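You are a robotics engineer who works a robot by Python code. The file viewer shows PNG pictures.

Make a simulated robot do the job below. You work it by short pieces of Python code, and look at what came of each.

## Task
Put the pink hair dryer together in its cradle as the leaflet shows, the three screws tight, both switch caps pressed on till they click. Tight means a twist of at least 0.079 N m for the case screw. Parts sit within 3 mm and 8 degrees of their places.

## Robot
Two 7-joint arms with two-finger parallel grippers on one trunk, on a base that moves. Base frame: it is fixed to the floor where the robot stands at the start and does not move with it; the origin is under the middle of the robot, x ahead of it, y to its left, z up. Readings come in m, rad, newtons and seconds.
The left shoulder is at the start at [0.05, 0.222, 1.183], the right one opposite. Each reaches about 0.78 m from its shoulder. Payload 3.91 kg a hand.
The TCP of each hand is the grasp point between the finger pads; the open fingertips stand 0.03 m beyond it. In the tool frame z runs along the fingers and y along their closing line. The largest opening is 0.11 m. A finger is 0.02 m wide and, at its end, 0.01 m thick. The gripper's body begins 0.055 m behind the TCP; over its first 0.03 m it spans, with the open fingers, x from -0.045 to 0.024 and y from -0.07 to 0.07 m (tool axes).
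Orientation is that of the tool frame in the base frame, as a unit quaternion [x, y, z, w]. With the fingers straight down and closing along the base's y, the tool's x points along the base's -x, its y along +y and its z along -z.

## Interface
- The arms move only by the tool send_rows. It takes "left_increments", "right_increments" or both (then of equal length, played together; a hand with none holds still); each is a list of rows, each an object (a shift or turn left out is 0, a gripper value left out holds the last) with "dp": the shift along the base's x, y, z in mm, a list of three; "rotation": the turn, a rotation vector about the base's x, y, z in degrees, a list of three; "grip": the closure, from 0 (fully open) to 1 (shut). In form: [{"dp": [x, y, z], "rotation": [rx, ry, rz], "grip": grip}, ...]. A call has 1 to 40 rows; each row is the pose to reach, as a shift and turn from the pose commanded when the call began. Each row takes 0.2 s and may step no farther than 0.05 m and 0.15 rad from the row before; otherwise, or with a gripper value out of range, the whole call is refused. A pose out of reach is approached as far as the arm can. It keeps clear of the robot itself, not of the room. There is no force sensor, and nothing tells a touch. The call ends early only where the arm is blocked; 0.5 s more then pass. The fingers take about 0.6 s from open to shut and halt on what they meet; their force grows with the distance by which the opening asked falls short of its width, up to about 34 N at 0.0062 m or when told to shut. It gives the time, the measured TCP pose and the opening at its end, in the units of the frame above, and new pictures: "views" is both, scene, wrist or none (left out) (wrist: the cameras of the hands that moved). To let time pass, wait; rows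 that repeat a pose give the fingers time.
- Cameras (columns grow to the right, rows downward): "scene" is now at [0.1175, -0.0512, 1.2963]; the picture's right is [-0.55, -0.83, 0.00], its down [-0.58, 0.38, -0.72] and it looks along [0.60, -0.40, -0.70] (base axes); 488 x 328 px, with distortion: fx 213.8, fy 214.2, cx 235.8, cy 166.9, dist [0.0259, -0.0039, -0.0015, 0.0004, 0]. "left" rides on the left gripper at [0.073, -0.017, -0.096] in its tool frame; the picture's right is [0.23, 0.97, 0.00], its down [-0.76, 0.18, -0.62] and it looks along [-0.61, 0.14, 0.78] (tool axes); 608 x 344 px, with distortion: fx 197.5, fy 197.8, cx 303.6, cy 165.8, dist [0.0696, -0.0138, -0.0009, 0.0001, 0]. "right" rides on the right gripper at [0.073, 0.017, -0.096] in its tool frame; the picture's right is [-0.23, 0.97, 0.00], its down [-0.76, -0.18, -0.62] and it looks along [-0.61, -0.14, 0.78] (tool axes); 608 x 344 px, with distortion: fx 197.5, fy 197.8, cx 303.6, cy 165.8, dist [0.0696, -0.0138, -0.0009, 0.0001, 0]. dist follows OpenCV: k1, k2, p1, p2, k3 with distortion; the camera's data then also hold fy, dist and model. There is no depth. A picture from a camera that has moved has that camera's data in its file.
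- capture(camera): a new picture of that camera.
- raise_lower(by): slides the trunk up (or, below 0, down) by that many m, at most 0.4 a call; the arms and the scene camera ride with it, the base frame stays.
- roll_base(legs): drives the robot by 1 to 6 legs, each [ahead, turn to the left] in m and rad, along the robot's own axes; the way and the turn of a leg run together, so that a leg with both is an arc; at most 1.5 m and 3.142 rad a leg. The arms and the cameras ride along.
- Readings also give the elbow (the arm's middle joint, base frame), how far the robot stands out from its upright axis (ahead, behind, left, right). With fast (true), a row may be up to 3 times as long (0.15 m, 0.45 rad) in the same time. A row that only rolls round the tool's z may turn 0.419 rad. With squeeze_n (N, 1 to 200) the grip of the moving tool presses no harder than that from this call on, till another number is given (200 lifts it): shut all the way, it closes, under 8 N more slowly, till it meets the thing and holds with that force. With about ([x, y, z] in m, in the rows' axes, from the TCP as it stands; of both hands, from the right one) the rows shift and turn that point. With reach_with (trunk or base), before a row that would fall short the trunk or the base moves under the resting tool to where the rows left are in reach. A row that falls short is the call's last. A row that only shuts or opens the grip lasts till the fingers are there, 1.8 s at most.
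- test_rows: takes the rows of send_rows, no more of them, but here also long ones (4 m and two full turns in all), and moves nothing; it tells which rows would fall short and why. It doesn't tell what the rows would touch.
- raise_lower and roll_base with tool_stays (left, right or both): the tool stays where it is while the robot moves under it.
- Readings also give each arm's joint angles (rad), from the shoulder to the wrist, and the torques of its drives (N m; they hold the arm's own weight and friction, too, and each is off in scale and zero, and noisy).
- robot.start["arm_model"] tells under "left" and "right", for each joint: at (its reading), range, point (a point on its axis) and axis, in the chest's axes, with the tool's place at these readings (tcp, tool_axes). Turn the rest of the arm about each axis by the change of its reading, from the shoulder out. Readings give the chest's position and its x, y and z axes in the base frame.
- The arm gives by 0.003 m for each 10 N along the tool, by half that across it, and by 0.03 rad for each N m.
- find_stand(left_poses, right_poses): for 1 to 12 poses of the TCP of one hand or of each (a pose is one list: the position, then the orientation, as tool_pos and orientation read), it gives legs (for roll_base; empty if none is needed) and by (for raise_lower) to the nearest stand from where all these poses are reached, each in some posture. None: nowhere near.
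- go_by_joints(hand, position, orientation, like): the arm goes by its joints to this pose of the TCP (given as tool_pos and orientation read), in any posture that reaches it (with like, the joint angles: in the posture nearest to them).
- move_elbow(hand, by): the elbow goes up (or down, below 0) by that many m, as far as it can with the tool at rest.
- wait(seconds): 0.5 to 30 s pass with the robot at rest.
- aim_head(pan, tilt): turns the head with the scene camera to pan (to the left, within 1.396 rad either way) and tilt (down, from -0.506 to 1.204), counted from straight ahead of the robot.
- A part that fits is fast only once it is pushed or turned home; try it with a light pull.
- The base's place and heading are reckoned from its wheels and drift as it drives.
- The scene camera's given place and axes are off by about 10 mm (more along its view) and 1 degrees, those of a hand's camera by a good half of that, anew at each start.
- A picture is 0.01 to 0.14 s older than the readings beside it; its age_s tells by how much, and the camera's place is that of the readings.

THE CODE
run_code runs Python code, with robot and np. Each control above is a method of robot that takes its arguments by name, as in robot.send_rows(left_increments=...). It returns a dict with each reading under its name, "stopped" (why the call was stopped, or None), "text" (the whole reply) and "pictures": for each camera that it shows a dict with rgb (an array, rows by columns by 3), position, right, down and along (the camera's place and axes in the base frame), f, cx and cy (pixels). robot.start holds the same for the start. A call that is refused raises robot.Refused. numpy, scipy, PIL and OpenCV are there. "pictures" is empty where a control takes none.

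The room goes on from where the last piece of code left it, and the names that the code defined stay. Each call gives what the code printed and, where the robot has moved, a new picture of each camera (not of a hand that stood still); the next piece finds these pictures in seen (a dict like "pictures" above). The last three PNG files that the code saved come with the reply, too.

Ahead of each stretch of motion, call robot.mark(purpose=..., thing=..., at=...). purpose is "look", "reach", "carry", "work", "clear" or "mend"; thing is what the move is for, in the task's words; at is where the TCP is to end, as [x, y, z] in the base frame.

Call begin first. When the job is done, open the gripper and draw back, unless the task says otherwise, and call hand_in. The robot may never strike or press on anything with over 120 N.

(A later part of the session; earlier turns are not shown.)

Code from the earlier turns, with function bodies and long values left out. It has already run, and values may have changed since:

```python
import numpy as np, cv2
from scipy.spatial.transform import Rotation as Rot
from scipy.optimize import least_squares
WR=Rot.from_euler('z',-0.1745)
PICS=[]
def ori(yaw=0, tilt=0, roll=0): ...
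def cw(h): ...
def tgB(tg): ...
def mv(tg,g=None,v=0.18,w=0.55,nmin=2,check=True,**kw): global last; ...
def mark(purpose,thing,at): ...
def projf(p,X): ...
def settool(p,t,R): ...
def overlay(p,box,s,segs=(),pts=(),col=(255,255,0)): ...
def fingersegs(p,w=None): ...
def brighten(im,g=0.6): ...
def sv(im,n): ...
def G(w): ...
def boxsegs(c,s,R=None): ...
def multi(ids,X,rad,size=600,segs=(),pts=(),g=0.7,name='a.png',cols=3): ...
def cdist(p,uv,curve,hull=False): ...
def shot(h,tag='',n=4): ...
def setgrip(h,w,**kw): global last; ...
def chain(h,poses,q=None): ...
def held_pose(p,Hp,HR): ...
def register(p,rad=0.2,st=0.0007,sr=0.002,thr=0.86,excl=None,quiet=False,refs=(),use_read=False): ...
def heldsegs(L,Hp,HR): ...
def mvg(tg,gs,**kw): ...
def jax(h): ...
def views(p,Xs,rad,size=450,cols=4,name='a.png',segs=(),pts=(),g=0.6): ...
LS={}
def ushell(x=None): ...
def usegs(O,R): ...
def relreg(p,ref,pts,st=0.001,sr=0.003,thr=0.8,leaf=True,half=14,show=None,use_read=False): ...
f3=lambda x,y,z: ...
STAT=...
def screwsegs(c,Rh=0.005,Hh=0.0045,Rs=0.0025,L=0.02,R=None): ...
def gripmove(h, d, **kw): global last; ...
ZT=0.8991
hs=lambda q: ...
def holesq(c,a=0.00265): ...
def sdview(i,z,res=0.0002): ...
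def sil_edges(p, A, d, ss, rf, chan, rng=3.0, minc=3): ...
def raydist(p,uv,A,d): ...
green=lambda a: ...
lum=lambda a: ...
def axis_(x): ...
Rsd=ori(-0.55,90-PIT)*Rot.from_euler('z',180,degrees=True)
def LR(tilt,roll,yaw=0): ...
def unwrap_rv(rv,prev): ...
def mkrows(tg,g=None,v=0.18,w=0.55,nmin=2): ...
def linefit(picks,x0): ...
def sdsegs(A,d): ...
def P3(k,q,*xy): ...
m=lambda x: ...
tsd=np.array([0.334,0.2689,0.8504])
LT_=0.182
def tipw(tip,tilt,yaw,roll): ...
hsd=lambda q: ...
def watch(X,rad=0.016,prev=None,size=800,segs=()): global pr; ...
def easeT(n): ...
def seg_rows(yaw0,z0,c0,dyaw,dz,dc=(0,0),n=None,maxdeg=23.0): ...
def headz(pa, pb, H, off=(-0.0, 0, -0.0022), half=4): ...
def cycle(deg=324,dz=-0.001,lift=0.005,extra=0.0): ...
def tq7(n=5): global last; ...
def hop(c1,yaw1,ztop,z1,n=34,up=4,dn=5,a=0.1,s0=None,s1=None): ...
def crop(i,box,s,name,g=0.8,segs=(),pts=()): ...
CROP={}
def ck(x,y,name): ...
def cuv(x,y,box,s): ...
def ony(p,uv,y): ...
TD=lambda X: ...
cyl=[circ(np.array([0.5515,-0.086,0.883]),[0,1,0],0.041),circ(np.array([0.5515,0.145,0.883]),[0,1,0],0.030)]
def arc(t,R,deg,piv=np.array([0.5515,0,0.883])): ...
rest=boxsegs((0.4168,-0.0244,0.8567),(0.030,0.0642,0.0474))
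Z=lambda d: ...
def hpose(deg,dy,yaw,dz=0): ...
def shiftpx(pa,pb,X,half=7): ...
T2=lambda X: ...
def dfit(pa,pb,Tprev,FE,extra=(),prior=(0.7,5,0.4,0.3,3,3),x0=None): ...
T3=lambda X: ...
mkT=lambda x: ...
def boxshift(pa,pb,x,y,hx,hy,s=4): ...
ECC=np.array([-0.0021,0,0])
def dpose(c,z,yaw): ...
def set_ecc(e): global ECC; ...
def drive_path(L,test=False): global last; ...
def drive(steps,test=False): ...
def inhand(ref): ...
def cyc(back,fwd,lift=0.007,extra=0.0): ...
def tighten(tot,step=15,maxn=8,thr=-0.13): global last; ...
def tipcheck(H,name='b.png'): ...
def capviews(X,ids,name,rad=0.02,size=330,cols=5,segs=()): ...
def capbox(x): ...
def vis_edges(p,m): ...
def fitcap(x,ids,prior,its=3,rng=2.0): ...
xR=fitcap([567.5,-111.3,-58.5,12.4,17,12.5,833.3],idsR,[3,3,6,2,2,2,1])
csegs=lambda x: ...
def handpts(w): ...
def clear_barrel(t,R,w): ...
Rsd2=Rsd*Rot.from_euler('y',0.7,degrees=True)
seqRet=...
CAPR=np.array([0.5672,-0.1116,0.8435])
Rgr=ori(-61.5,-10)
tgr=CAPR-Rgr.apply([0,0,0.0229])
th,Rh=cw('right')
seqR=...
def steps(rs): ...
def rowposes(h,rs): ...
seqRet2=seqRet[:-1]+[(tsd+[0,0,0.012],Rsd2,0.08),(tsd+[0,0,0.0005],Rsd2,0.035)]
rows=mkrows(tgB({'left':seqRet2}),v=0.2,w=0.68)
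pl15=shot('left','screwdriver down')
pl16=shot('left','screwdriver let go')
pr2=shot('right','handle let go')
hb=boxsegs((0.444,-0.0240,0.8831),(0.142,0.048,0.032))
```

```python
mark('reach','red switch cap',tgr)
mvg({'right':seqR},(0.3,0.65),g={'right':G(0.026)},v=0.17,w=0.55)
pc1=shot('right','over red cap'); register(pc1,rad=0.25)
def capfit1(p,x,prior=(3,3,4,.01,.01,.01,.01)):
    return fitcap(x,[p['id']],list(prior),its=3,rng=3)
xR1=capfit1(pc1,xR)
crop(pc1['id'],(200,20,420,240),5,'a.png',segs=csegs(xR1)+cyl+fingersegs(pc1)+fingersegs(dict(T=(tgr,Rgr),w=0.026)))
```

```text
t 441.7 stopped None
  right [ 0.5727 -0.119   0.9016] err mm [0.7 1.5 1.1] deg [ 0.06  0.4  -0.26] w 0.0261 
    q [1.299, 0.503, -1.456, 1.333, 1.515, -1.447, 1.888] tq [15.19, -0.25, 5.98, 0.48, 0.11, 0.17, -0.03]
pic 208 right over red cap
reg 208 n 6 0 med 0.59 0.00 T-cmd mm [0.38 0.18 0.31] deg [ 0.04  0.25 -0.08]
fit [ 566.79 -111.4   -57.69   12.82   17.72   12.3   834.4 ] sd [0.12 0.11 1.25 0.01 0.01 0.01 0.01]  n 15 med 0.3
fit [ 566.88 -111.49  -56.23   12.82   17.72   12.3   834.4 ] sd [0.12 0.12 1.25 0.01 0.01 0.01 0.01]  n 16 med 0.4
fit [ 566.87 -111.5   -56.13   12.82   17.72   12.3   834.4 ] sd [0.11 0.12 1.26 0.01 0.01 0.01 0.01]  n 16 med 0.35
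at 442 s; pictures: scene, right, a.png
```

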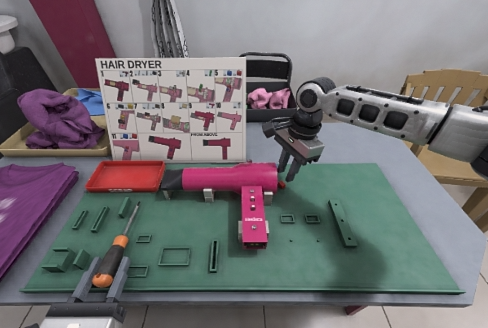

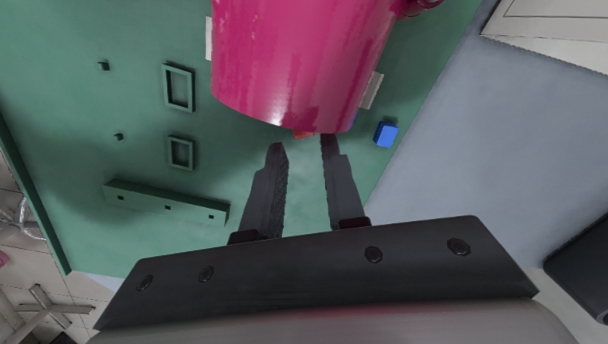

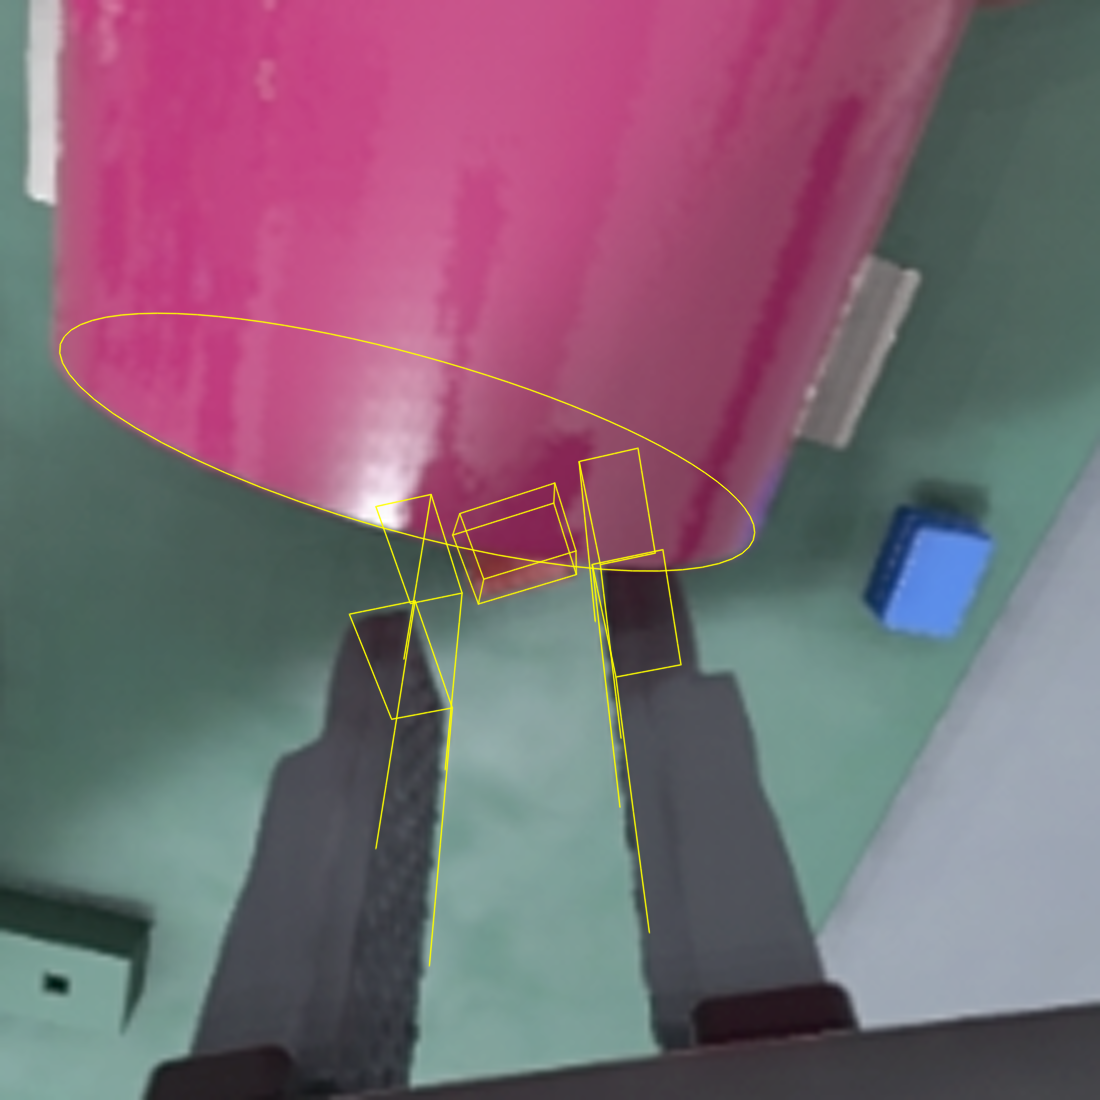

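```python
mv({'right':[(tgr+[-0.0004,-0.0002,-0.0002],Rgr)]},v=0.05,nmin=5)
pc2=shot('right','at red cap'); register(pc2,rad=0.25)
crop(pc2['id'],(230,70,390,230),6,'a.png',segs=csegs(xR)+cyl+fingersegs(pc2))
```

```text
t 443.1 stopped None
  right [ 0.5696 -0.1139  0.8651] err mm [ 0.9  1.4 -0.8] deg [ 0.06  0.4  -0.26] w 0.0261 
    q [1.239, 0.475, -1.471, 1.297, 1.473, -1.389, 1.876] tq [14.78, -0.27, 5.49, 0.86, 0.11, 0.15, -0.04]
pic 209 right at red cap
reg 209 n 5 0 med 0.97 0.00 T-cmd mm [ 1.07  0.97 -0.54] deg [ 0.02  0.27 -0.16]
at 443 s; pictures: scene, right, a.png
```

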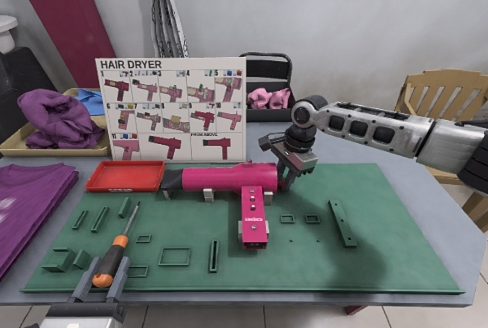

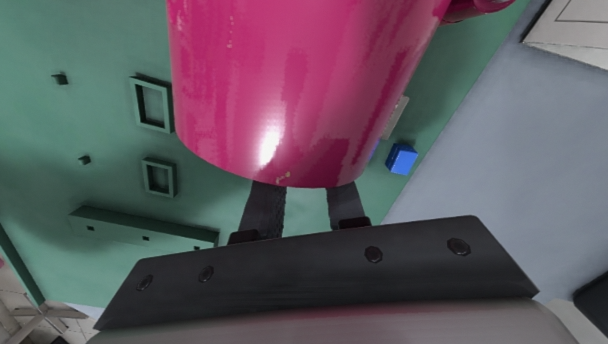

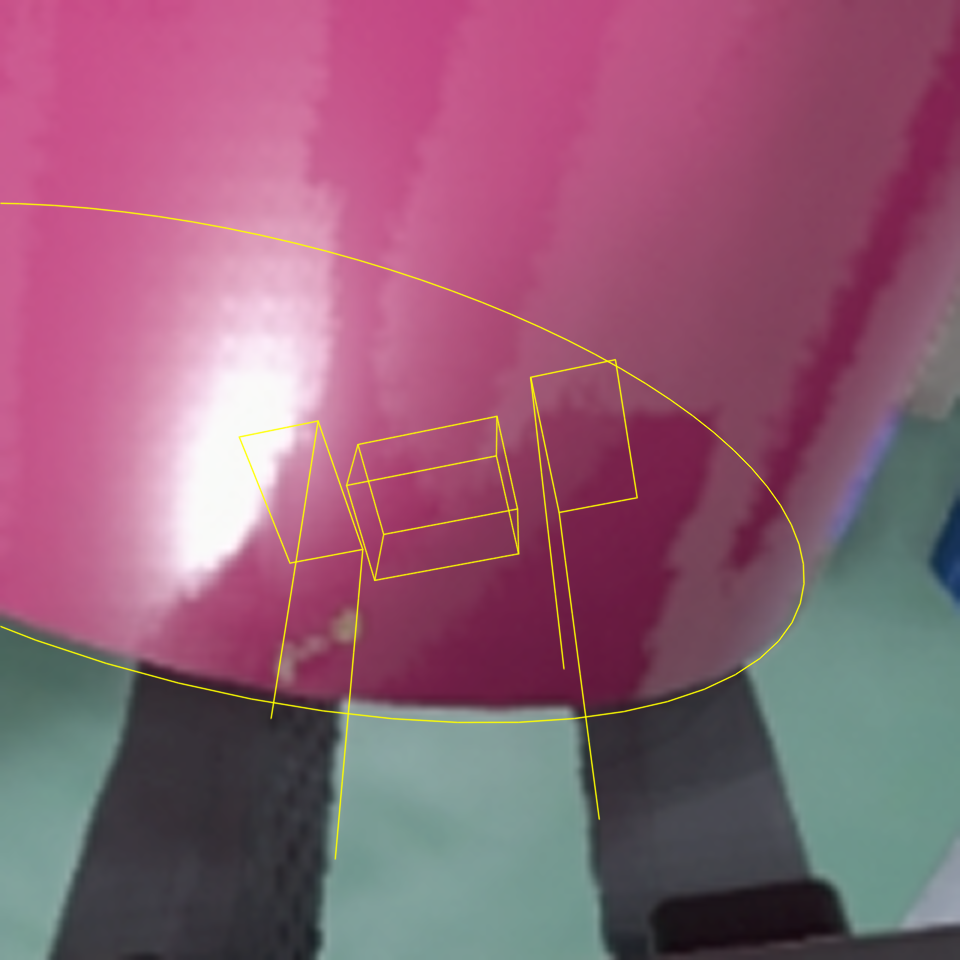

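```python
gripmove('right',np.array([-0.0004,-0.0004,0.0]),squeeze_n=30)
pc3=shot('right','red cap gripped'); register(pc3,rad=0.25)
# left hand: closed fingertips on the handle's end, from the left side
Rhold=ori(-76,60); 
def lowpt(R,w=0.0):
    P=np.array([[x,y,z] for x in(-.0095,.0095) for y in(-w/2-0.0105,w/2+0.0105) for z in(0.0295,)]); Q=R.apply(P); k=np.argsort(Q[:,2])[:2]; return Q[k].mean(0)
thold=np.array([0.386,-0.012,ZT])-lowpt(Rhold); print(thold,lowpt(Rhold))
def placepose(stem,zbot,R=ori(0,-10)): return np.array([stem[0],stem[1],zbot+0.0092])-R.apply([0,0,0.0229]),R
from scipy.spatial import cKDTree
PLp=handpts(0)*[1,-1,1]
for nm in('red','blue'):
    t_,R_=placepose(LS[nm],0.902); d=cKDTree(thold+Rhold.apply(PLp)).query(t_+R_.apply(handpts(26)))[0].min(); print(nm,np.round(t_,4),'hand to hand mm',round(d*1e3))
seqH=[(tsd+[0.002,0.002,0.042],Rsd2,0.1),((0.37,0.285,0.925),LR(84,175,-3)),((0.40,0.25,0.945),LR(66,120,-25)),((0.395,0.16,0.955),LR(58,50,-55)),(thold+[-0.008,0.045,0.022],LR(60,4,-74)),(thold+[0,0,0.008],Rhold,0.08)]
chain('left',[s[:2] for s in seqH])
rows=mkrows(tgB({'left':seqH}),v=0.2,w=0.68); print(len(rows['left_increments']),steps(rows['left_increments']),robot.test_rows(**rows)['text'])
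for t_,R_ in rowposes('left',rows['left_increments'])[::2]:
    P=t_+R_.apply(PLp); k=np.argmin(P[:,2]); print(np.round(t_*1e3),'lowest',np.round(P[k]*1e3))
```

```text
t 443.8 stopped None
  right [ 0.5687 -0.1133  0.8662] err mm [0.4 2.4 0.3] deg [ 0.01  0.29 -0.1 ] w 0.0176 
    q [1.237, 0.478, -1.471, 1.304, 1.473, -1.388, 1.88] tq [15.11, -0.12, 5.75, 1.03, 0.16, 0.05, 0.06]
pic 210 right red cap gripped
reg 210 n 5 0 med 0.56 0.00 T-cmd mm [ 0.06  1.46 -0.1 ] deg [-0.01  0.19 -0.05]
[0.381  0.0082 0.9221] [ 0.005  -0.0202 -0.023 ]
red [ 0.4767 -0.0241  0.9338] hand to hand mm 20
blue [ 0.4524 -0.0238  0.9338] hand to hand mm 4
[0.336 0.271 0.892] [ 0.55  1.23 -2.07  2.25 -1.39 -1.62 -0.97] err 0.0000 margin 0.26
[0.37  0.285 0.925] [ 0.67  1.42 -2.    2.37 -1.28 -1.37 -0.86] err 0.0000 margin 0.14
[0.4   0.25  0.945] [ 0.87  1.66 -1.78  2.48 -0.85 -0.55 -0.14] err 0.0001 margin 0.03
[0.395 0.16  0.955] [ 1.28  1.48 -1.9   2.45  0.61 -0.23 -0.38] err 0.0003 margin 0.06
[0.373 0.053 0.944] [ 1.1   1.1  -1.72  2.38  0.82 -0.31  0.14] err 0.0000 margin 0.14
[0.381 0.008 0.93 ] [ 1.01  0.91 -1.63  2.28  0.74 -0.39  0.26] err 0.0000 margin 0.23
29 (np.float64(38.64326797937481), np.float64(0.1313871111298747)) left hand would fall short: row 14, 15, 16 (row 14: joint 4 at its end (1 is at the shoulder); short by 0.007 m and 0.07 rad; another posture of the arm reaches the last pose; with reach_with the robot looks for a place from which the rows are in reach)
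[334. 269. 859.] lowest [276. 200. 816.]
[337. 271. 894.] lowest [281. 342. 851.]
[373. 281. 927.] lowest [315. 347. 879.]
[381. 272. 932.] lowest [318. 328. 879.]
[389. 263. 938.] lowest [320. 308. 882.]
[397. 253. 943.] lowest [322. 288. 889.]
[399. 235. 947.] lowest [315. 260. 900.]
[398. 213. 949.] lowest [305. 228. 916.]
[397. 191. 952.] lowest [338. 255. 920.]
[396. 169. 954.] lowest [329. 225. 923.]
[390. 137. 953.] lowest [356. 252. 913.]
[382.  96. 948.] lowest [334. 204. 904.]
[373.  55. 944.] lowest [312. 156. 900.]
[378.  26. 936.] lowest [314. 125. 892.]
[381.   8. 930.] lowest [359. 118. 888.]
at 444 s; pictures: scene, right
```

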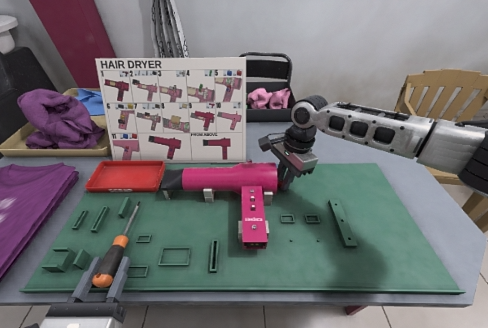

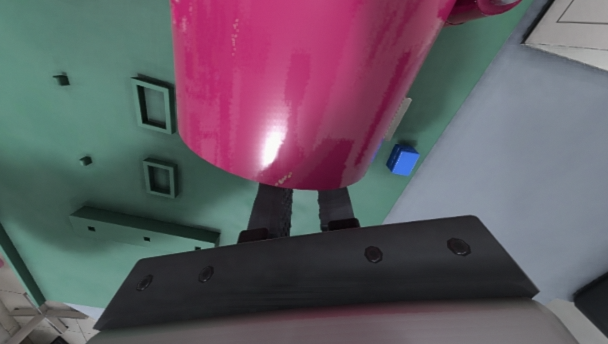

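```python
res_=[]
for yw in(-85,-76,-65,-55):
    for tl in(58,63,68):
        R=ori(yw,tl); t=np.array([0.385,-0.010,ZT])-lowpt(R); P=t+R.apply(PLp); T_=cKDTree(P); o=[]
        for rt in(-10,-15):
            t_,R_=placepose(LS['blue'],0.902,ori(0,rt)); d,k=T_.query(t_+R_.apply(handpts(30))); j=np.argmin(d); o.append((round(d[j]*1e3),np.round(handpts(30)[j]*1e3).tolist()))
        print(yw,tl,o,'cam',np.round((t+R.apply([0.073,-0.017,-0.096]))*1e3),'low',round(P[:,2].min()*1e3))
```

```text
-85 58 [(1, [11.0, 64.0, -55.0]), (2, [18.0, 64.0, -55.0])] cam [356. 128. 912.] low 884
-85 63 [(4, [11.0, 70.0, -55.0]), (5, [18.0, 70.0, -55.0])] cam [356. 129. 899.] low 873
-85 68 [(12, [11.0, 70.0, -55.0]), (12, [18.0, 70.0, -55.0])] cam [356. 128. 887.] low 861
-76 58 [(3, [24.0, 70.0, -55.0]), (4, [24.0, 70.0, -55.0])] cam [335. 122. 912.] low 884
-76 63 [(11, [24.0, 70.0, -55.0]), (13, [24.0, 70.0, -55.0])] cam [334. 122. 899.] low 873
-76 68 [(20, [24.0, 70.0, -55.0]), (21, [24.0, 70.0, -55.0])] cam [335. 122. 887.] low 861
-65 58 [(15, [24.0, 70.0, -55.0]), (20, [24.0, 70.0, -55.0])] cam [310. 110. 912.] low 884
-65 63 [(23, [24.0, 70.0, -55.0]), (27, [24.0, 70.0, -55.0])] cam [310. 110. 899.] low 873
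-65 68 [(31, [24.0, 70.0, -55.0]), (35, [24.0, 70.0, -55.0])] cam [310. 110. 887.] low 861
-55 58 [(28, [24.0, 70.0, -55.0]), (34, [24.0, 70.0, -55.0])] cam [291.  95. 912.] low 884
-55 63 [(36, [24.0, 70.0, -55.0]), (39, [10.0, 15.0, 30.0])] cam [290.  95. 899.] low 873
-55 68 [(40, [10.0, 15.0, 25.0]), (40, [10.0, 15.0, 30.0])] cam [291.  95. 887.] low 861
at 444 s; pictures: none, as the robot has not moved
```

```python
Rhold=ori(-66,60); thold=np.array([0.385,-0.010,ZT])-lowpt(Rhold); print(thold)
seqH=[(tsd+[0.003,0.002,0.042],Rsd2,0.1),((0.39,0.28,0.922),LR(84,172,-3)),((0.435,0.235,0.935),LR(66,115,-22)),((0.43,0.14,0.945),LR(58,50,-48)),(thold+[-0.004,0.042,0.022],LR(60,4,-65)),(thold+[0,0,0.007],Rhold,0.08)]
chain('left',[s[:2] for s in seqH])
rows=mkrows(tgB({'left':seqH}),v=0.2,w=0.68); print(len(rows['left_increments']),steps(rows['left_increments']),robot.test_rows(**rows)['text'])
def clear_all(P):
    r=np.hypot(P[:,0]-0.5515,P[:,2]-0.883)-np.where(P[:,1]<0.03,0.041,0.031); a=np.maximum(-0.0865-P[:,1],P[:,1]-0.2); d1=np.hypot(np.maximum(r,0),np.maximum(a,0))
    q=np.abs(P-[0.444,-0.024,0.883])-[0.072,0.024,0.0162]; d2=np.linalg.norm(np.maximum(q,0),axis=1)
    q=np.abs(P-[0.472,-0.024,0.904])-[0.03,0.005,0.0056]; d3=np.linalg.norm(np.maximum(q,0),axis=1)
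    return np.round([d1.min()*1e3,d2.min()*1e3,d3.min()*1e3])
for t_,R_ in rowposes('left',rows['left_increments'])[2::2]:
    P=t_+R_.apply(PLp); k=np.argmin(P[:,2]); print(np.round(t_*1e3),'lowest',np.round(P[k]*1e3),clear_all(P))
tP,RP=placepose(LS['red'],0.9095+0.012); tc,Rc=cw('right')
seqRc=[(tc-Rc.apply([0,0,0.075])+[0,-0.003,0],Rc,0.12),((0.53,-0.11,0.975),ori(-40,-10)),((0.485,-0.05,0.975),ori(-8,-10)),(tP+[0,0,0.006],RP,0.1),(tP,RP,0.05)]
rows=mkrows(tgB({'right':seqRc}),v=0.16,w=0.55); print(len(rows['right_increments']),robot.test_rows(**rows)['text'])
for t_,R_ in rowposes('right',rows['right_increments']):
    P=np.vstack([t_+R_.apply(handpts(17.6)),t_+R_.apply([[0,0,0.033]])]); print(np.round(t_*1e3),clear_all(P))
```

```text
[0.3765 0.009  0.9221]
[0.337 0.271 0.892] [ 0.55  1.23 -2.07  2.25 -1.38 -1.62 -0.97] err 0.0000 margin 0.26
[0.39  0.28  0.922] [ 0.7   1.38 -1.97  2.34 -1.22 -1.34 -0.83] err 0.0000 margin 0.17
[0.435 0.235 0.935] [ 0.92  1.49 -1.76  2.42 -0.63 -0.66 -0.2 ] err 0.0000 margin 0.09
[0.43  0.14  0.945] [ 1.15  1.3  -1.75  2.4   0.22 -0.41  0.1 ] err 0.0001 margin 0.11
[0.373 0.051 0.944] [ 0.94  1.09 -1.6   2.45  0.36 -0.46  0.58] err 0.0000 margin 0.06
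[0.377 0.009 0.929] [ 0.87  0.9  -1.56  2.37  0.31 -0.56  0.67] err 0.0000 margin 0.14
28 (np.float64(39.86123941715223), np.float64(0.13552821401831844)) every row is in reach
[341. 272. 895.] lowest [284. 342. 852.] [162. 220. 271.]
[393. 277. 923.] lowest [335. 340. 873.] [120. 207. 248.]
[406. 264. 927.] lowest [341. 315. 871.] [104. 195. 233.]
[418. 252. 930.] lowest [346. 291. 873.] [ 90. 193. 225.]
[430. 240. 934.] lowest [351. 266. 878.] [ 78. 201. 226.]
[434. 220. 937.] lowest [347. 234. 890.] [ 69. 198. 216.]
[433. 195. 939.] lowest [373. 257. 906.] [ 69. 173. 190.]
[432. 169. 942.] lowest [364. 223. 909.] [ 71. 147. 164.]
[430. 143. 945.] lowest [391. 258. 911.] [ 73. 119. 136.]
[410. 110. 945.] lowest [358. 216. 902.] [ 92.  86. 105.]
[388.  75. 944.] lowest [321. 172. 899.] [116.  56.  82.]
[373.  42. 941.] lowest [295. 131. 897.] [121.  26.  64.]
[376.  15. 931.] lowest [295. 102. 888.] [116.   8.  47.]
16 every row is in reach
[ 569. -117.  875.] [ 8. 68. 65.]
[ 571. -121.  893.] [11. 75. 83.]
[ 572. -125.  915.] [ 16.  80. 104.]
[ 574. -130.  938.] [ 21.  85. 108.]
[ 563. -125.  949.] [15. 78. 99.]
[ 551. -119.  959.] [11. 69. 88.]
[ 538. -114.  969.] [18. 63. 78.]
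[ 527. -106.  975.] [21. 59. 69.]
[518. -95. 975.] [23. 53. 57.]
[510. -83. 975.] [26. 49. 48.]
[501. -72. 975.] [31. 45. 42.]
[493. -61. 975.] [37. 45. 37.]
[485. -49. 974.] [44. 43. 34.]
[480. -33. 965.] [42. 33. 23.]
[477. -24. 957.] [41. 25. 15.]
[477. -24. 953.] [39. 22. 11.]
at 444 s; pictures: scene
```

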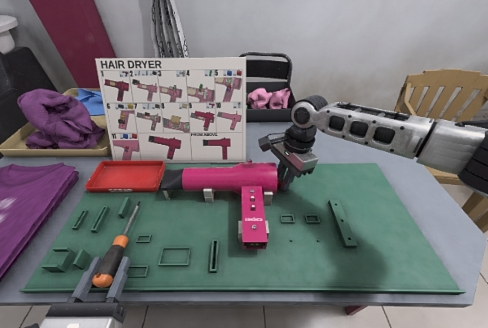

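```python
seqH=[(tsd+[0.003,0.002,0.047],Rsd2,0.1),((0.39,0.28,0.935),LR(84,175,-3)),((0.44,0.235,0.95),LR(66,115,-22)),((0.435,0.14,0.95),LR(58,50,-48)),(thold+[-0.002,0.040,0.022],LR(60,4,-65)),(thold+[0,0,0.004],Rhold,0.07)]
mark('reach','hair dryer handle: hold it down while the caps are fitted',thold)
mvg({'left':seqH},(0.25,0.6),g={'left':G(0.002)},v=0.2,w=0.68)
ph=shot('left','at handle end'); register(ph,rad=0.3)
stemsegs=lambda:[s for k in('red','blue') for s in boxsegs(LS[k]-[0,0,0.0052],(0.0038,0.0064,0.0104))]
crop(ph['id'],(200,40,520,250),4.5,'a.png',segs=hb+stemsegs()+fingersegs(ph),g=0.7)
```

```text
t 450.7 stopped None
  left [0.3747 0.0102 0.9262] err mm [-1.8  1.2  0.1] deg [-0.4  -0.04  0.11] w 0.0 
    q [0.798, 0.906, -1.497, 2.374, 0.337, -0.565, 0.606] tq [6.4, 2.12, 3.29, 3.85, -0.09, 0.72, -0.03]
pic 211 left at handle end
too few landmarks 1
at 451 s; pictures: scene, left, a.png
```

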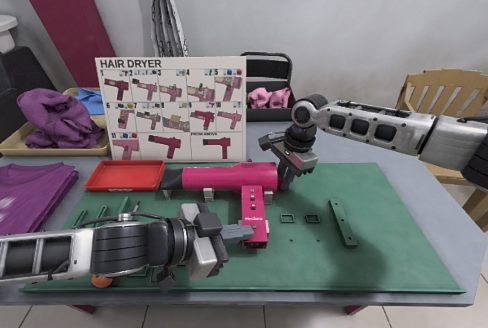

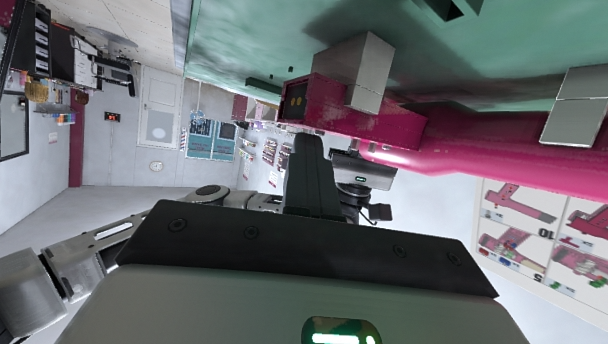

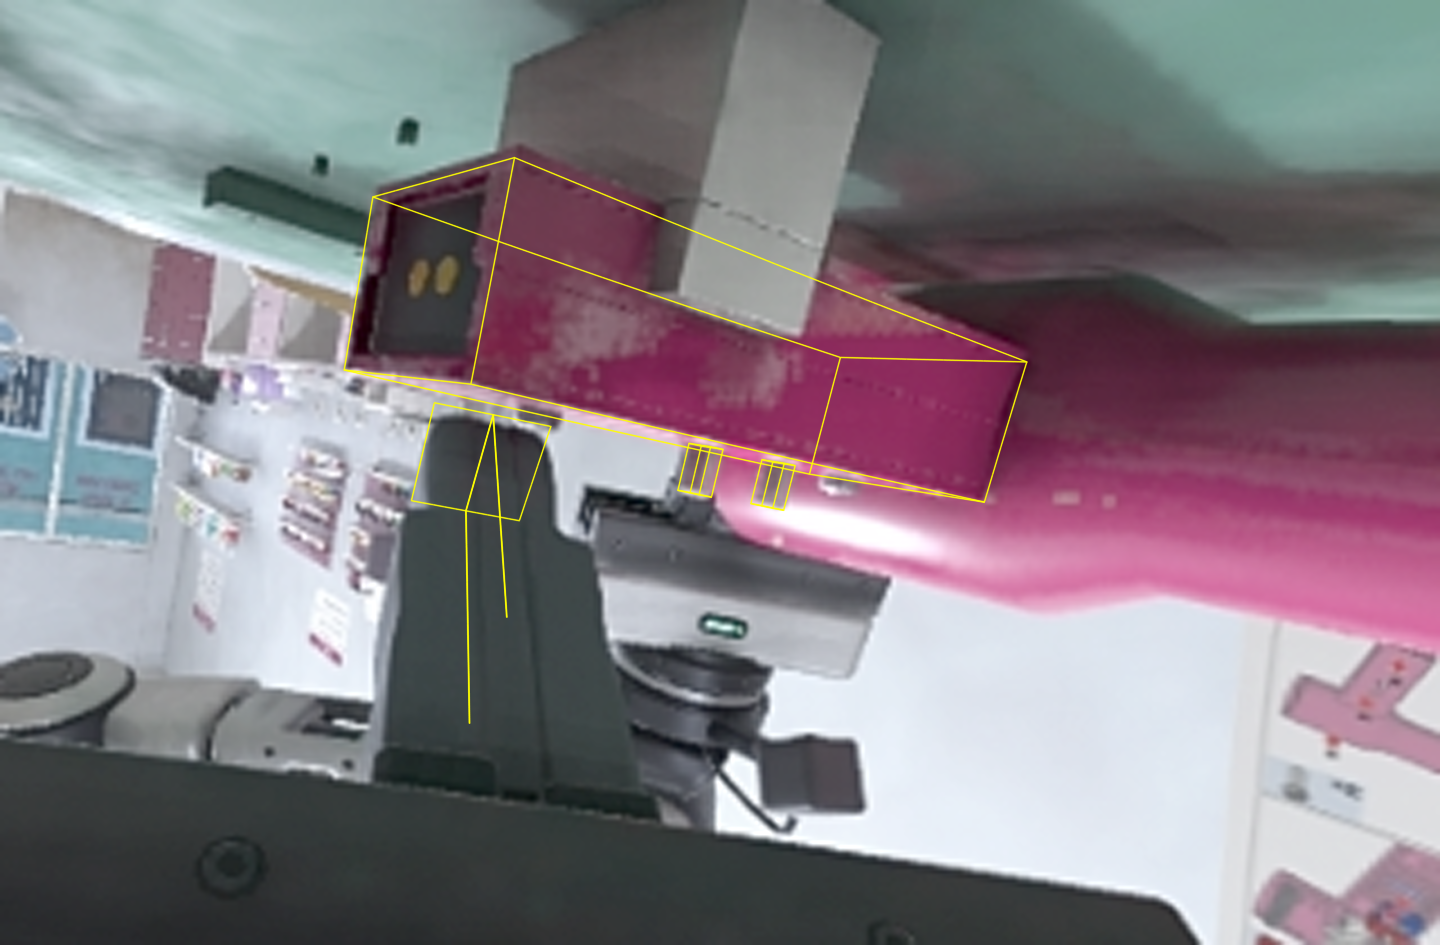

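```python
mv({'left':[(thold+[0,0,-0.0006],Rhold)]},v=0.012,nmin=3)
ph=shot('left','holding handle')
mark('carry','red switch cap',placepose(LS['red'],0.903)[0])
seqRc=[(tc-Rc.apply([0,0,0.078])+[0,-0.003,0],Rc,0.12),((0.535,-0.118,0.982),ori(-40,-10)),((0.485,-0.05,0.975),ori(-8,-10)),(tP+[0,0,0.006],RP,0.1),(tP,RP,0.05)]
mv({'right':seqRc},v=0.16,w=0.55)
pc4=shot('right','red cap hover'); ph2=shot('left','watch red'); settool(ph2,*ph['T'])
relreg(pc4,PICS[126],STAT)
Hc=Rgr.inv().apply(np.array([xR[0],xR[1],xR[6]])/1e3-pc3['T'][0]); print(Hc)
HRc=RP.inv(); Hc[1]=0
capL={k:v-np.array([0,0,0]) for k,v in capbox([0,0,0,12.5,17.6,12.4,0]).items() if k[0] in 'TBV'}
multi([pc4['id']],LS['red']+[0,0,0.008],0.028,900,segs=heldsegs(capL,Hc,HRc)(pc4)+stemsegs(),name='a.png')
multi([ph['id'],ph2['id']],LS['red']+[0,0,0.004],0.028,700,segs=heldsegs(capL,Hc,HRc)(pc4),name='b.png')
```

```text
t 451.7 stopped None
  left [0.3763 0.0105 0.9224] err mm [-0.2  1.5  0.9] deg [-0.57 -0.13  0.04] w 0.0 
    q [0.787, 0.904, -1.499, 2.363, 0.326, -0.555, 0.604] tq [5.09, 1.26, 3.5, 3.52, -0.2, 0.56, -0.01]
pic 212 left holding handle
t 455.4 stopped None
  right [ 0.4772 -0.0231  0.9535] err mm [0.4 1.  0.2] deg [0.04 0.14 0.08] w 0.0176 
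    q [1.395, 0.305, -1.484, 1.581, 1.573, -1.66, 1.276] tq [14.57, -1.0, 5.83, 0.34, 0.2, -0.06, 0.09]
pic 213 right red cap hover
pic 214 left watch red
relreg 213 n 28 med 0.12 T-cmd mm [0.07 1.11 0.69] deg [-0.06  0.08  0.07] sd [0.18 0.21 0.17]
[-0.0026  0.0002  0.0314]
at 455 s; pictures: scene, right, left, a.png, b.png
```

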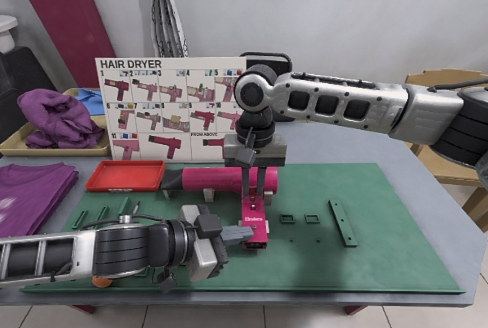

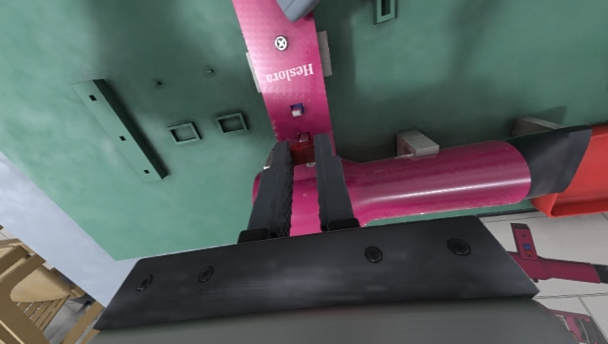

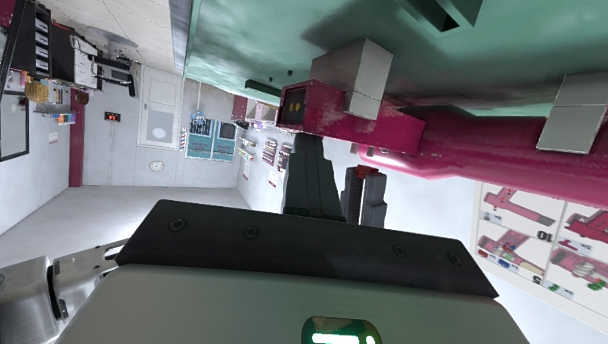

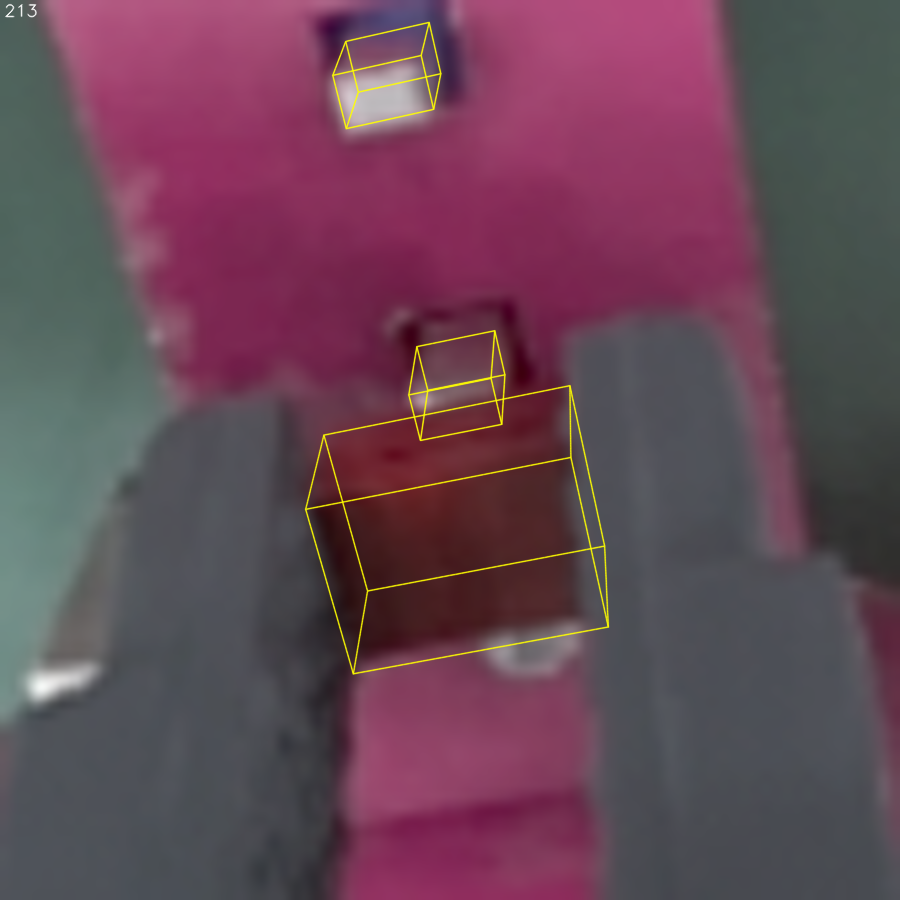

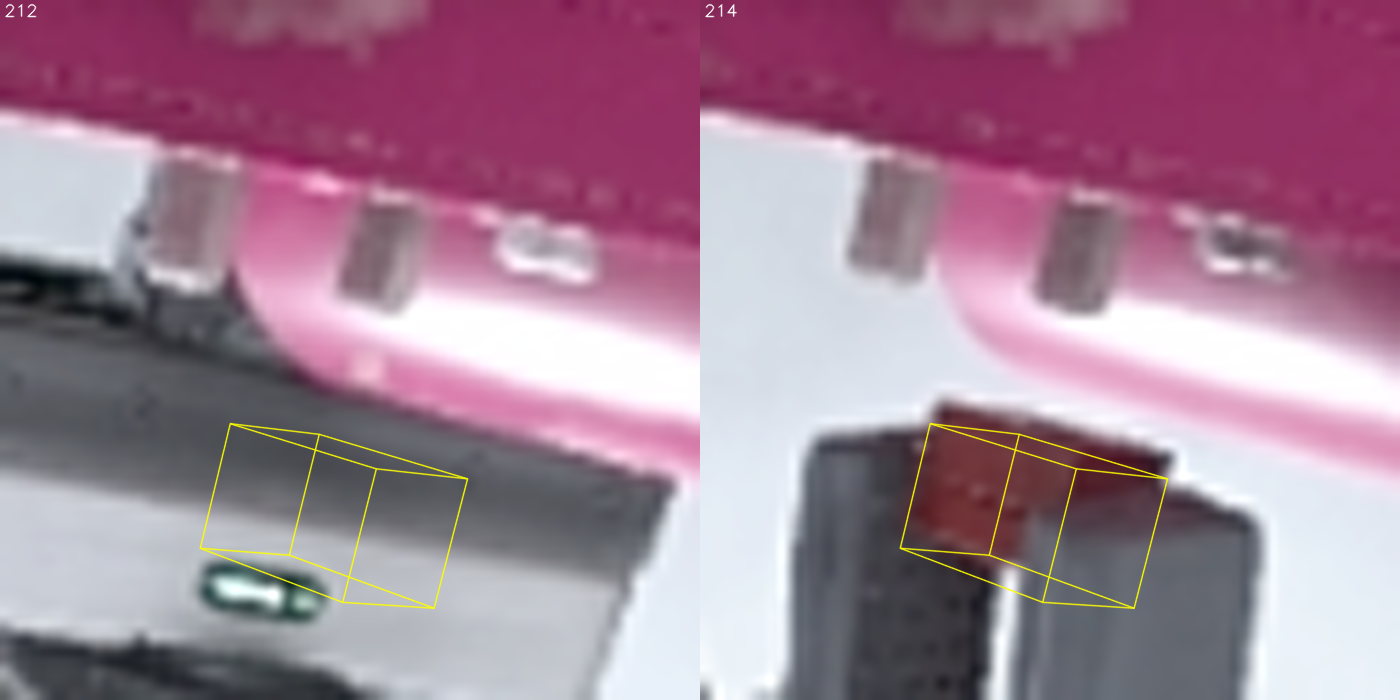

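```python
def enh(i,box,s,name,lo=None,hi=None,segs=(),pts=(),g=0.6):
    p=PICS[i]; a=(p['rgb'].astype(float)/255)**g; sub=a[box[1]:box[3],box[0]:box[2]]
    lo=np.percentile(sub,1) if lo is None else lo; hi=np.percentile(sub,92) if hi is None else hi
    q=dict(p); q['rgb']=np.clip((a-lo)/(hi-lo)*255,0,255).astype(np.uint8); im=overlay(q,box,s,segs,pts); sv(im,name); CROP[name[0]]=(p,box,s); return im
pc4b=shot('right','red cap hover',n=12); settool(pc4b,*pc4['T'])
ph3=shot('left','watch red',n=12); settool(ph3,*ph['T'])
enh(pc4b['id'],(280,98,326,172),16,'a.png')
enh(ph3['id'],(340,132,400,192),18,'b.png',hi=0.95)
enh(ph3['id'],(265,20,435,160),8,'c.png',hi=0.95)
```

```text
pic 215 right red cap hover
pic 216 left watch red
at 455 s; pictures: a.png, b.png, c.png
```

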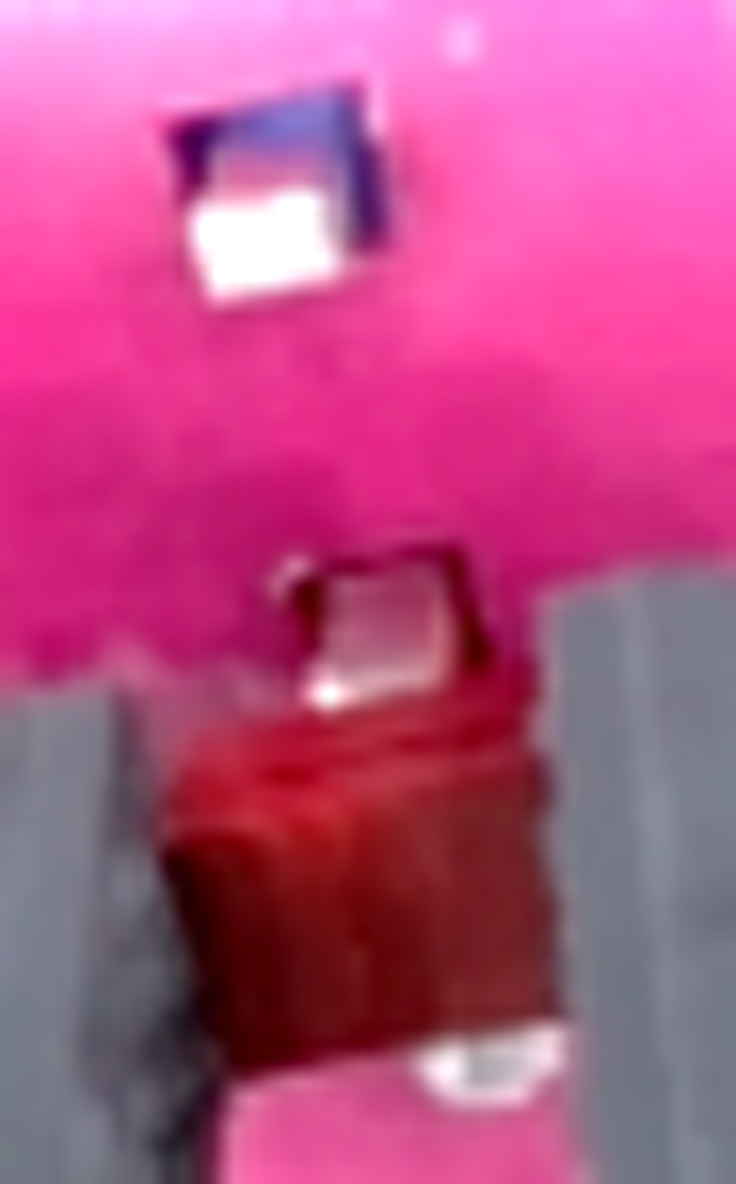

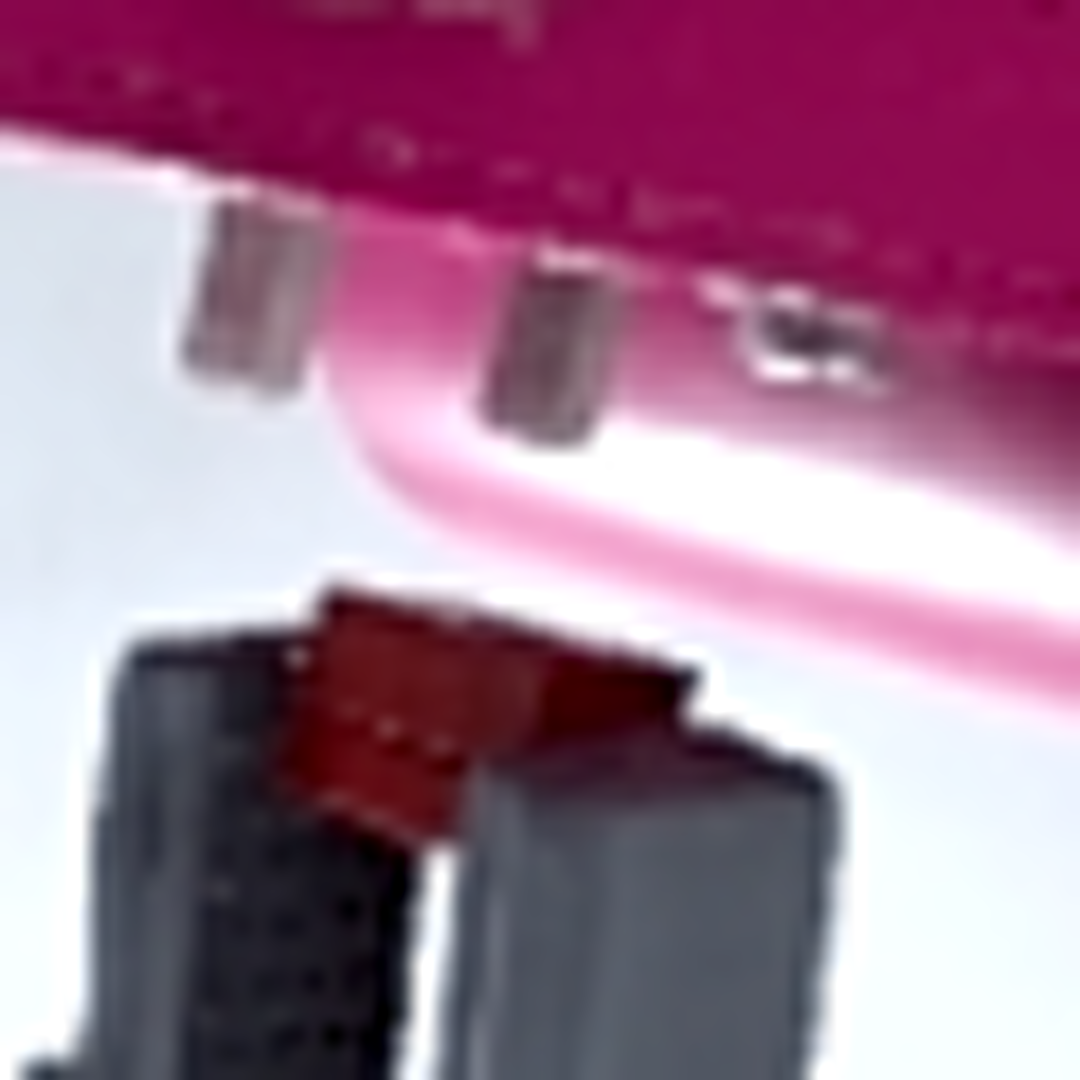

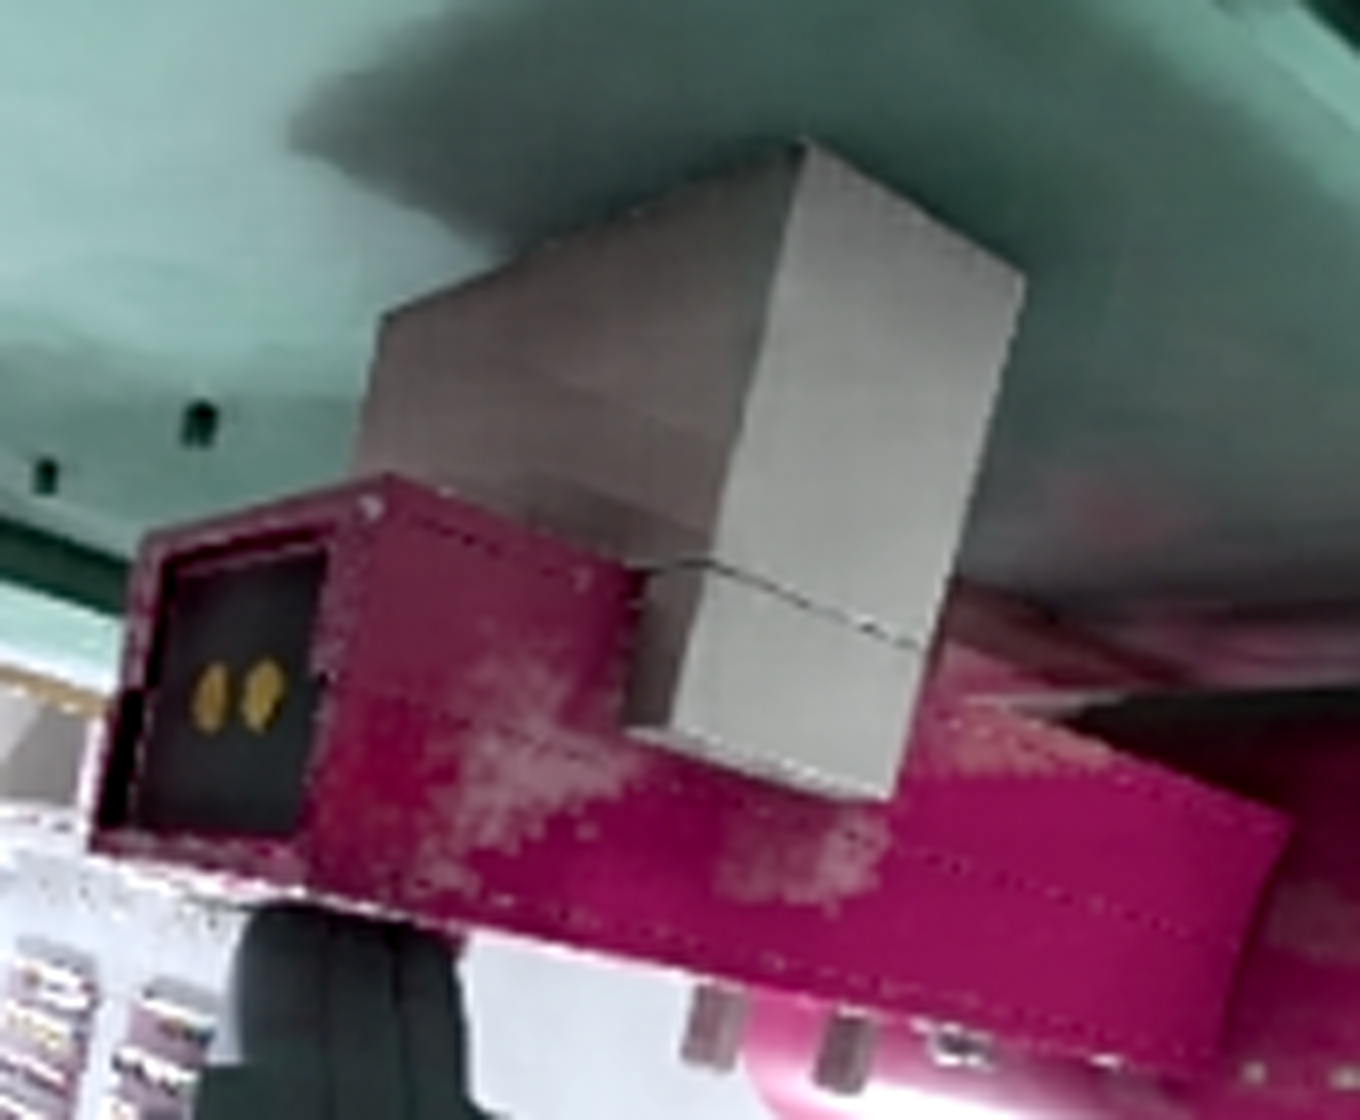

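```python
def CK(k,name,*xy): return [(k,ck(x,y,name)) for x,y in xy]
stat3={'r0':[0.4018,0.0077,0.8333],'r1':[0.4318,0.0077,0.8333],'r2':[0.4018,-0.0565,0.8333],'r3':[0.4018,0.0077,0.8804],'r4':[0.4318,0.0077,0.8804],
       'e0':[0.3733,-0.0002,0.8671],'e1':[0.3733,-0.0482,0.8671],'e2':[0.3733,-0.0482,0.8991],'e3':[0.5141,-0.0004,0.8671]}
obsL=[(k,ck(*xy,'c')[1]) for k,xy in {'r0':(807,138),'r1':(1027,273),'r2':(383,318),'r3':(671,732),'r4':(890,800),'e0':(388,472),'e1':(142,545),'e2':(90,853),'e3':(1293,820)}.items()]
def stemm(c,pre,sx=0.0019,sy=0.0032):
    m={}; cs=[(-1,-1),(1,-1),(1,1),(-1,1)]; v=lambda a,b,d:np.array(c)+[a*sx,b*sy,-d]
    for k in range(4):
        m[pre+'t%d'%k]=v(*cs[k],0); m[pre+'T%d'%k]=np.linspace(v(*cs[k],0),v(*cs[(k+1)%4],0),9); m[pre+'V%d'%k]=np.linspace(v(*cs[k],-0.002),v(*cs[k],0.012),9)
    m[pre+'c']=np.array(c,float); return m
pkL=CK('bV0','b',(215,215),(184,350))+CK('bV2','b',(338,230),(302,380))+CK('rV0','b',(517,270),(481,405))+CK('rV2','b',(627,295),(592,430))+CK('rT3','b',(500,428),(545,444))+CK('bT3','b',(205,378),(255,394))
pkLc=CK('b0','b',(328,588))+CK('b2','b',(700,675))+CK('b3','b',(550,655))+CK('t0','b',(272,778))+CK('T3','b',(410,850))+CK('B0','b',(420,603))+CK('B1','b',(600,645))+CK('V0','b',(312,640))+CK('V2','b',(690,705))
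pkR=CK('bt0','a',(190,214))+CK('bt3','a',(323,190))+CK('bt2','a',(343,276))+CK('bt1','a',(210,302))+CK('rT3','a',(340,680),(430,666))+CK('rV0','a',(322,600),(314,670))
pkRc=CK('T1','a',(250,1078),(400,1048),(550,1022))+CK('T3','a',(190,841))+CK('B3','a',(320,717),(440,694))+CK('T0','a',(185,915),(222,1050))
T0L=ph['T']
def joint(x,pR,pL,T0L,Hc0,HR0,CD=(12.5,17.6,12.4)):
    # x: left cam 6, blue xy, red xy, stem z, cap xyz in hand (mm), cap rot (deg, W axes)
    q=dict(pL); settool(q,T0L[0]+x[:3]/1e3,Rot.from_rotvec(np.radians(x[3:6]))*T0L[1])
    m={k:np.array(v) for k,v in stat3.items()}
    m.update(stemm(LS['blue']+[x[6]/1e3,x[7]/1e3,x[10]/1e3],'b')); m.update(stemm(LS['red']+[x[8]/1e3,x[9]/1e3,x[10]/1e3],'r'))
    O_,R_=held_pose(pR,Hc0+x[11:14]/1e3,HR0); R_=Rot.from_rotvec(np.radians(x[14:17]))*R_
    cb={k:O_+R_.apply(v) for k,v in capbox([0,0,0,*CD,0]).items()}
    return q,m,cb,O_,R_
def jfit(pR,pL,T0L,Hc0,HR0,obsL,pkL,pkLc,pkR,pkRc,prior):
    def r1(p,mm,picks,sg):
        o=[]
        for k,(_,uv) in picks:
            o+=list((projf(p,mm[k])[0]-uv)/sg) if np.ndim(mm[k])==1 else [cdist(p,np.array(uv),mm[k])/sg]
        return o
    def f(x):
        q,m,cb,_,_=joint(x,pR,pL,T0L,Hc0,HR0)
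        return np.array(r1(q,m,[(k,(0,uv)) for k,uv in obsL],0.7)+r1(q,m,pkL,0.25)+r1(q,cb,pkLc,0.3)+r1(pR,m,pkR,0.3)+r1(pR,cb,pkRc,0.3)+list(x/prior))
    s=least_squares(f,np.zeros(17),loss='soft_l1',f_scale=2,jac='3-point',diff_step=None); print('x',np.round(s.x,2),'\nsd',np.round(np.sqrt(np.diag(np.linalg.inv(s.jac.T@s.jac))),2),'\nres',np.round(s.fun[:-17],1)); return s.x
prior=np.array([1.5,1.5,1.5,.6,.6,.6, 1,1,1,1,1, 1.5,0.3,1.0, 0.6,3,0.6])
xj=jfit(pc4b,ph3,T0L,Hc,HRc,obsL,pkL,pkLc,pkR,pkRc,prior)
q,m,cb,Oc,Rc_=joint(xj,pc4b,ph3,T0L,Hc,HRc); print('cap bottom',np.round(Oc*1e3,2),np.round(np.degrees(Rc_.as_rotvec()),2),'red',np.round(m['rc']*1e3,2),'blue',np.round(m['bc']*1e3,2))
settool(ph3,*q['T']); sg=[v for k,v in m.items() if np.ndim(v)==2]+[v for k,v in cb.items() if np.ndim(v)==2]
enh(pc4b['id'],(280,98,326,172),14,'d.png',segs=sg); enh(ph3['id'],(340,132,400,192),16,'e.png',hi=0.95,segs=sg)
```

```text
x [-0.54  0.46  1.46 -0.04  0.08  0.01  0.29 -0.11 -0.22  0.38  1.   -0.01  0.29  0.68 -0.19 -1.29  0.38] 
sd [0.45 0.59 0.35 0.27 0.23 0.25 0.14 0.12 0.2  0.23 0.32 0.27 0.17 0.34 0.5  0.98 0.56] 
res [-0.   0.3 -0.   1.1 -0.5 -0.5 -0.6 -0.2 -0.3  0.2 -0.2  1.5 -0.5 -1.1 -0.3 -1.8 -0.8  0.9  1.1  1.4 -2.  -1.8  3.   2.6 -1.7 -1.7  0.4 -0.7  0.4
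 -0.4 -0.8 -0.3  0.2  0.4  1.2 -0.1  0.2  1.3 -2.6  0.2 -0.5 -0.3  0.6 -0.1  1.2 -0.1  0.  -0.4 -1.1 -0.  -0.5  0.3 -0.6 -1.   0.  -1.4 -1.6 -1.1
 -1.4 -1.7 -2.1 -1.  -0.6]
cap bottom [473.79 -22.77 921.92] [-0.25 -1.21  0.45] red [472.53 -23.75 910.5 ] blue [448.75 -23.88 910.5 ]
at 455 s; pictures: d.png, e.png
```

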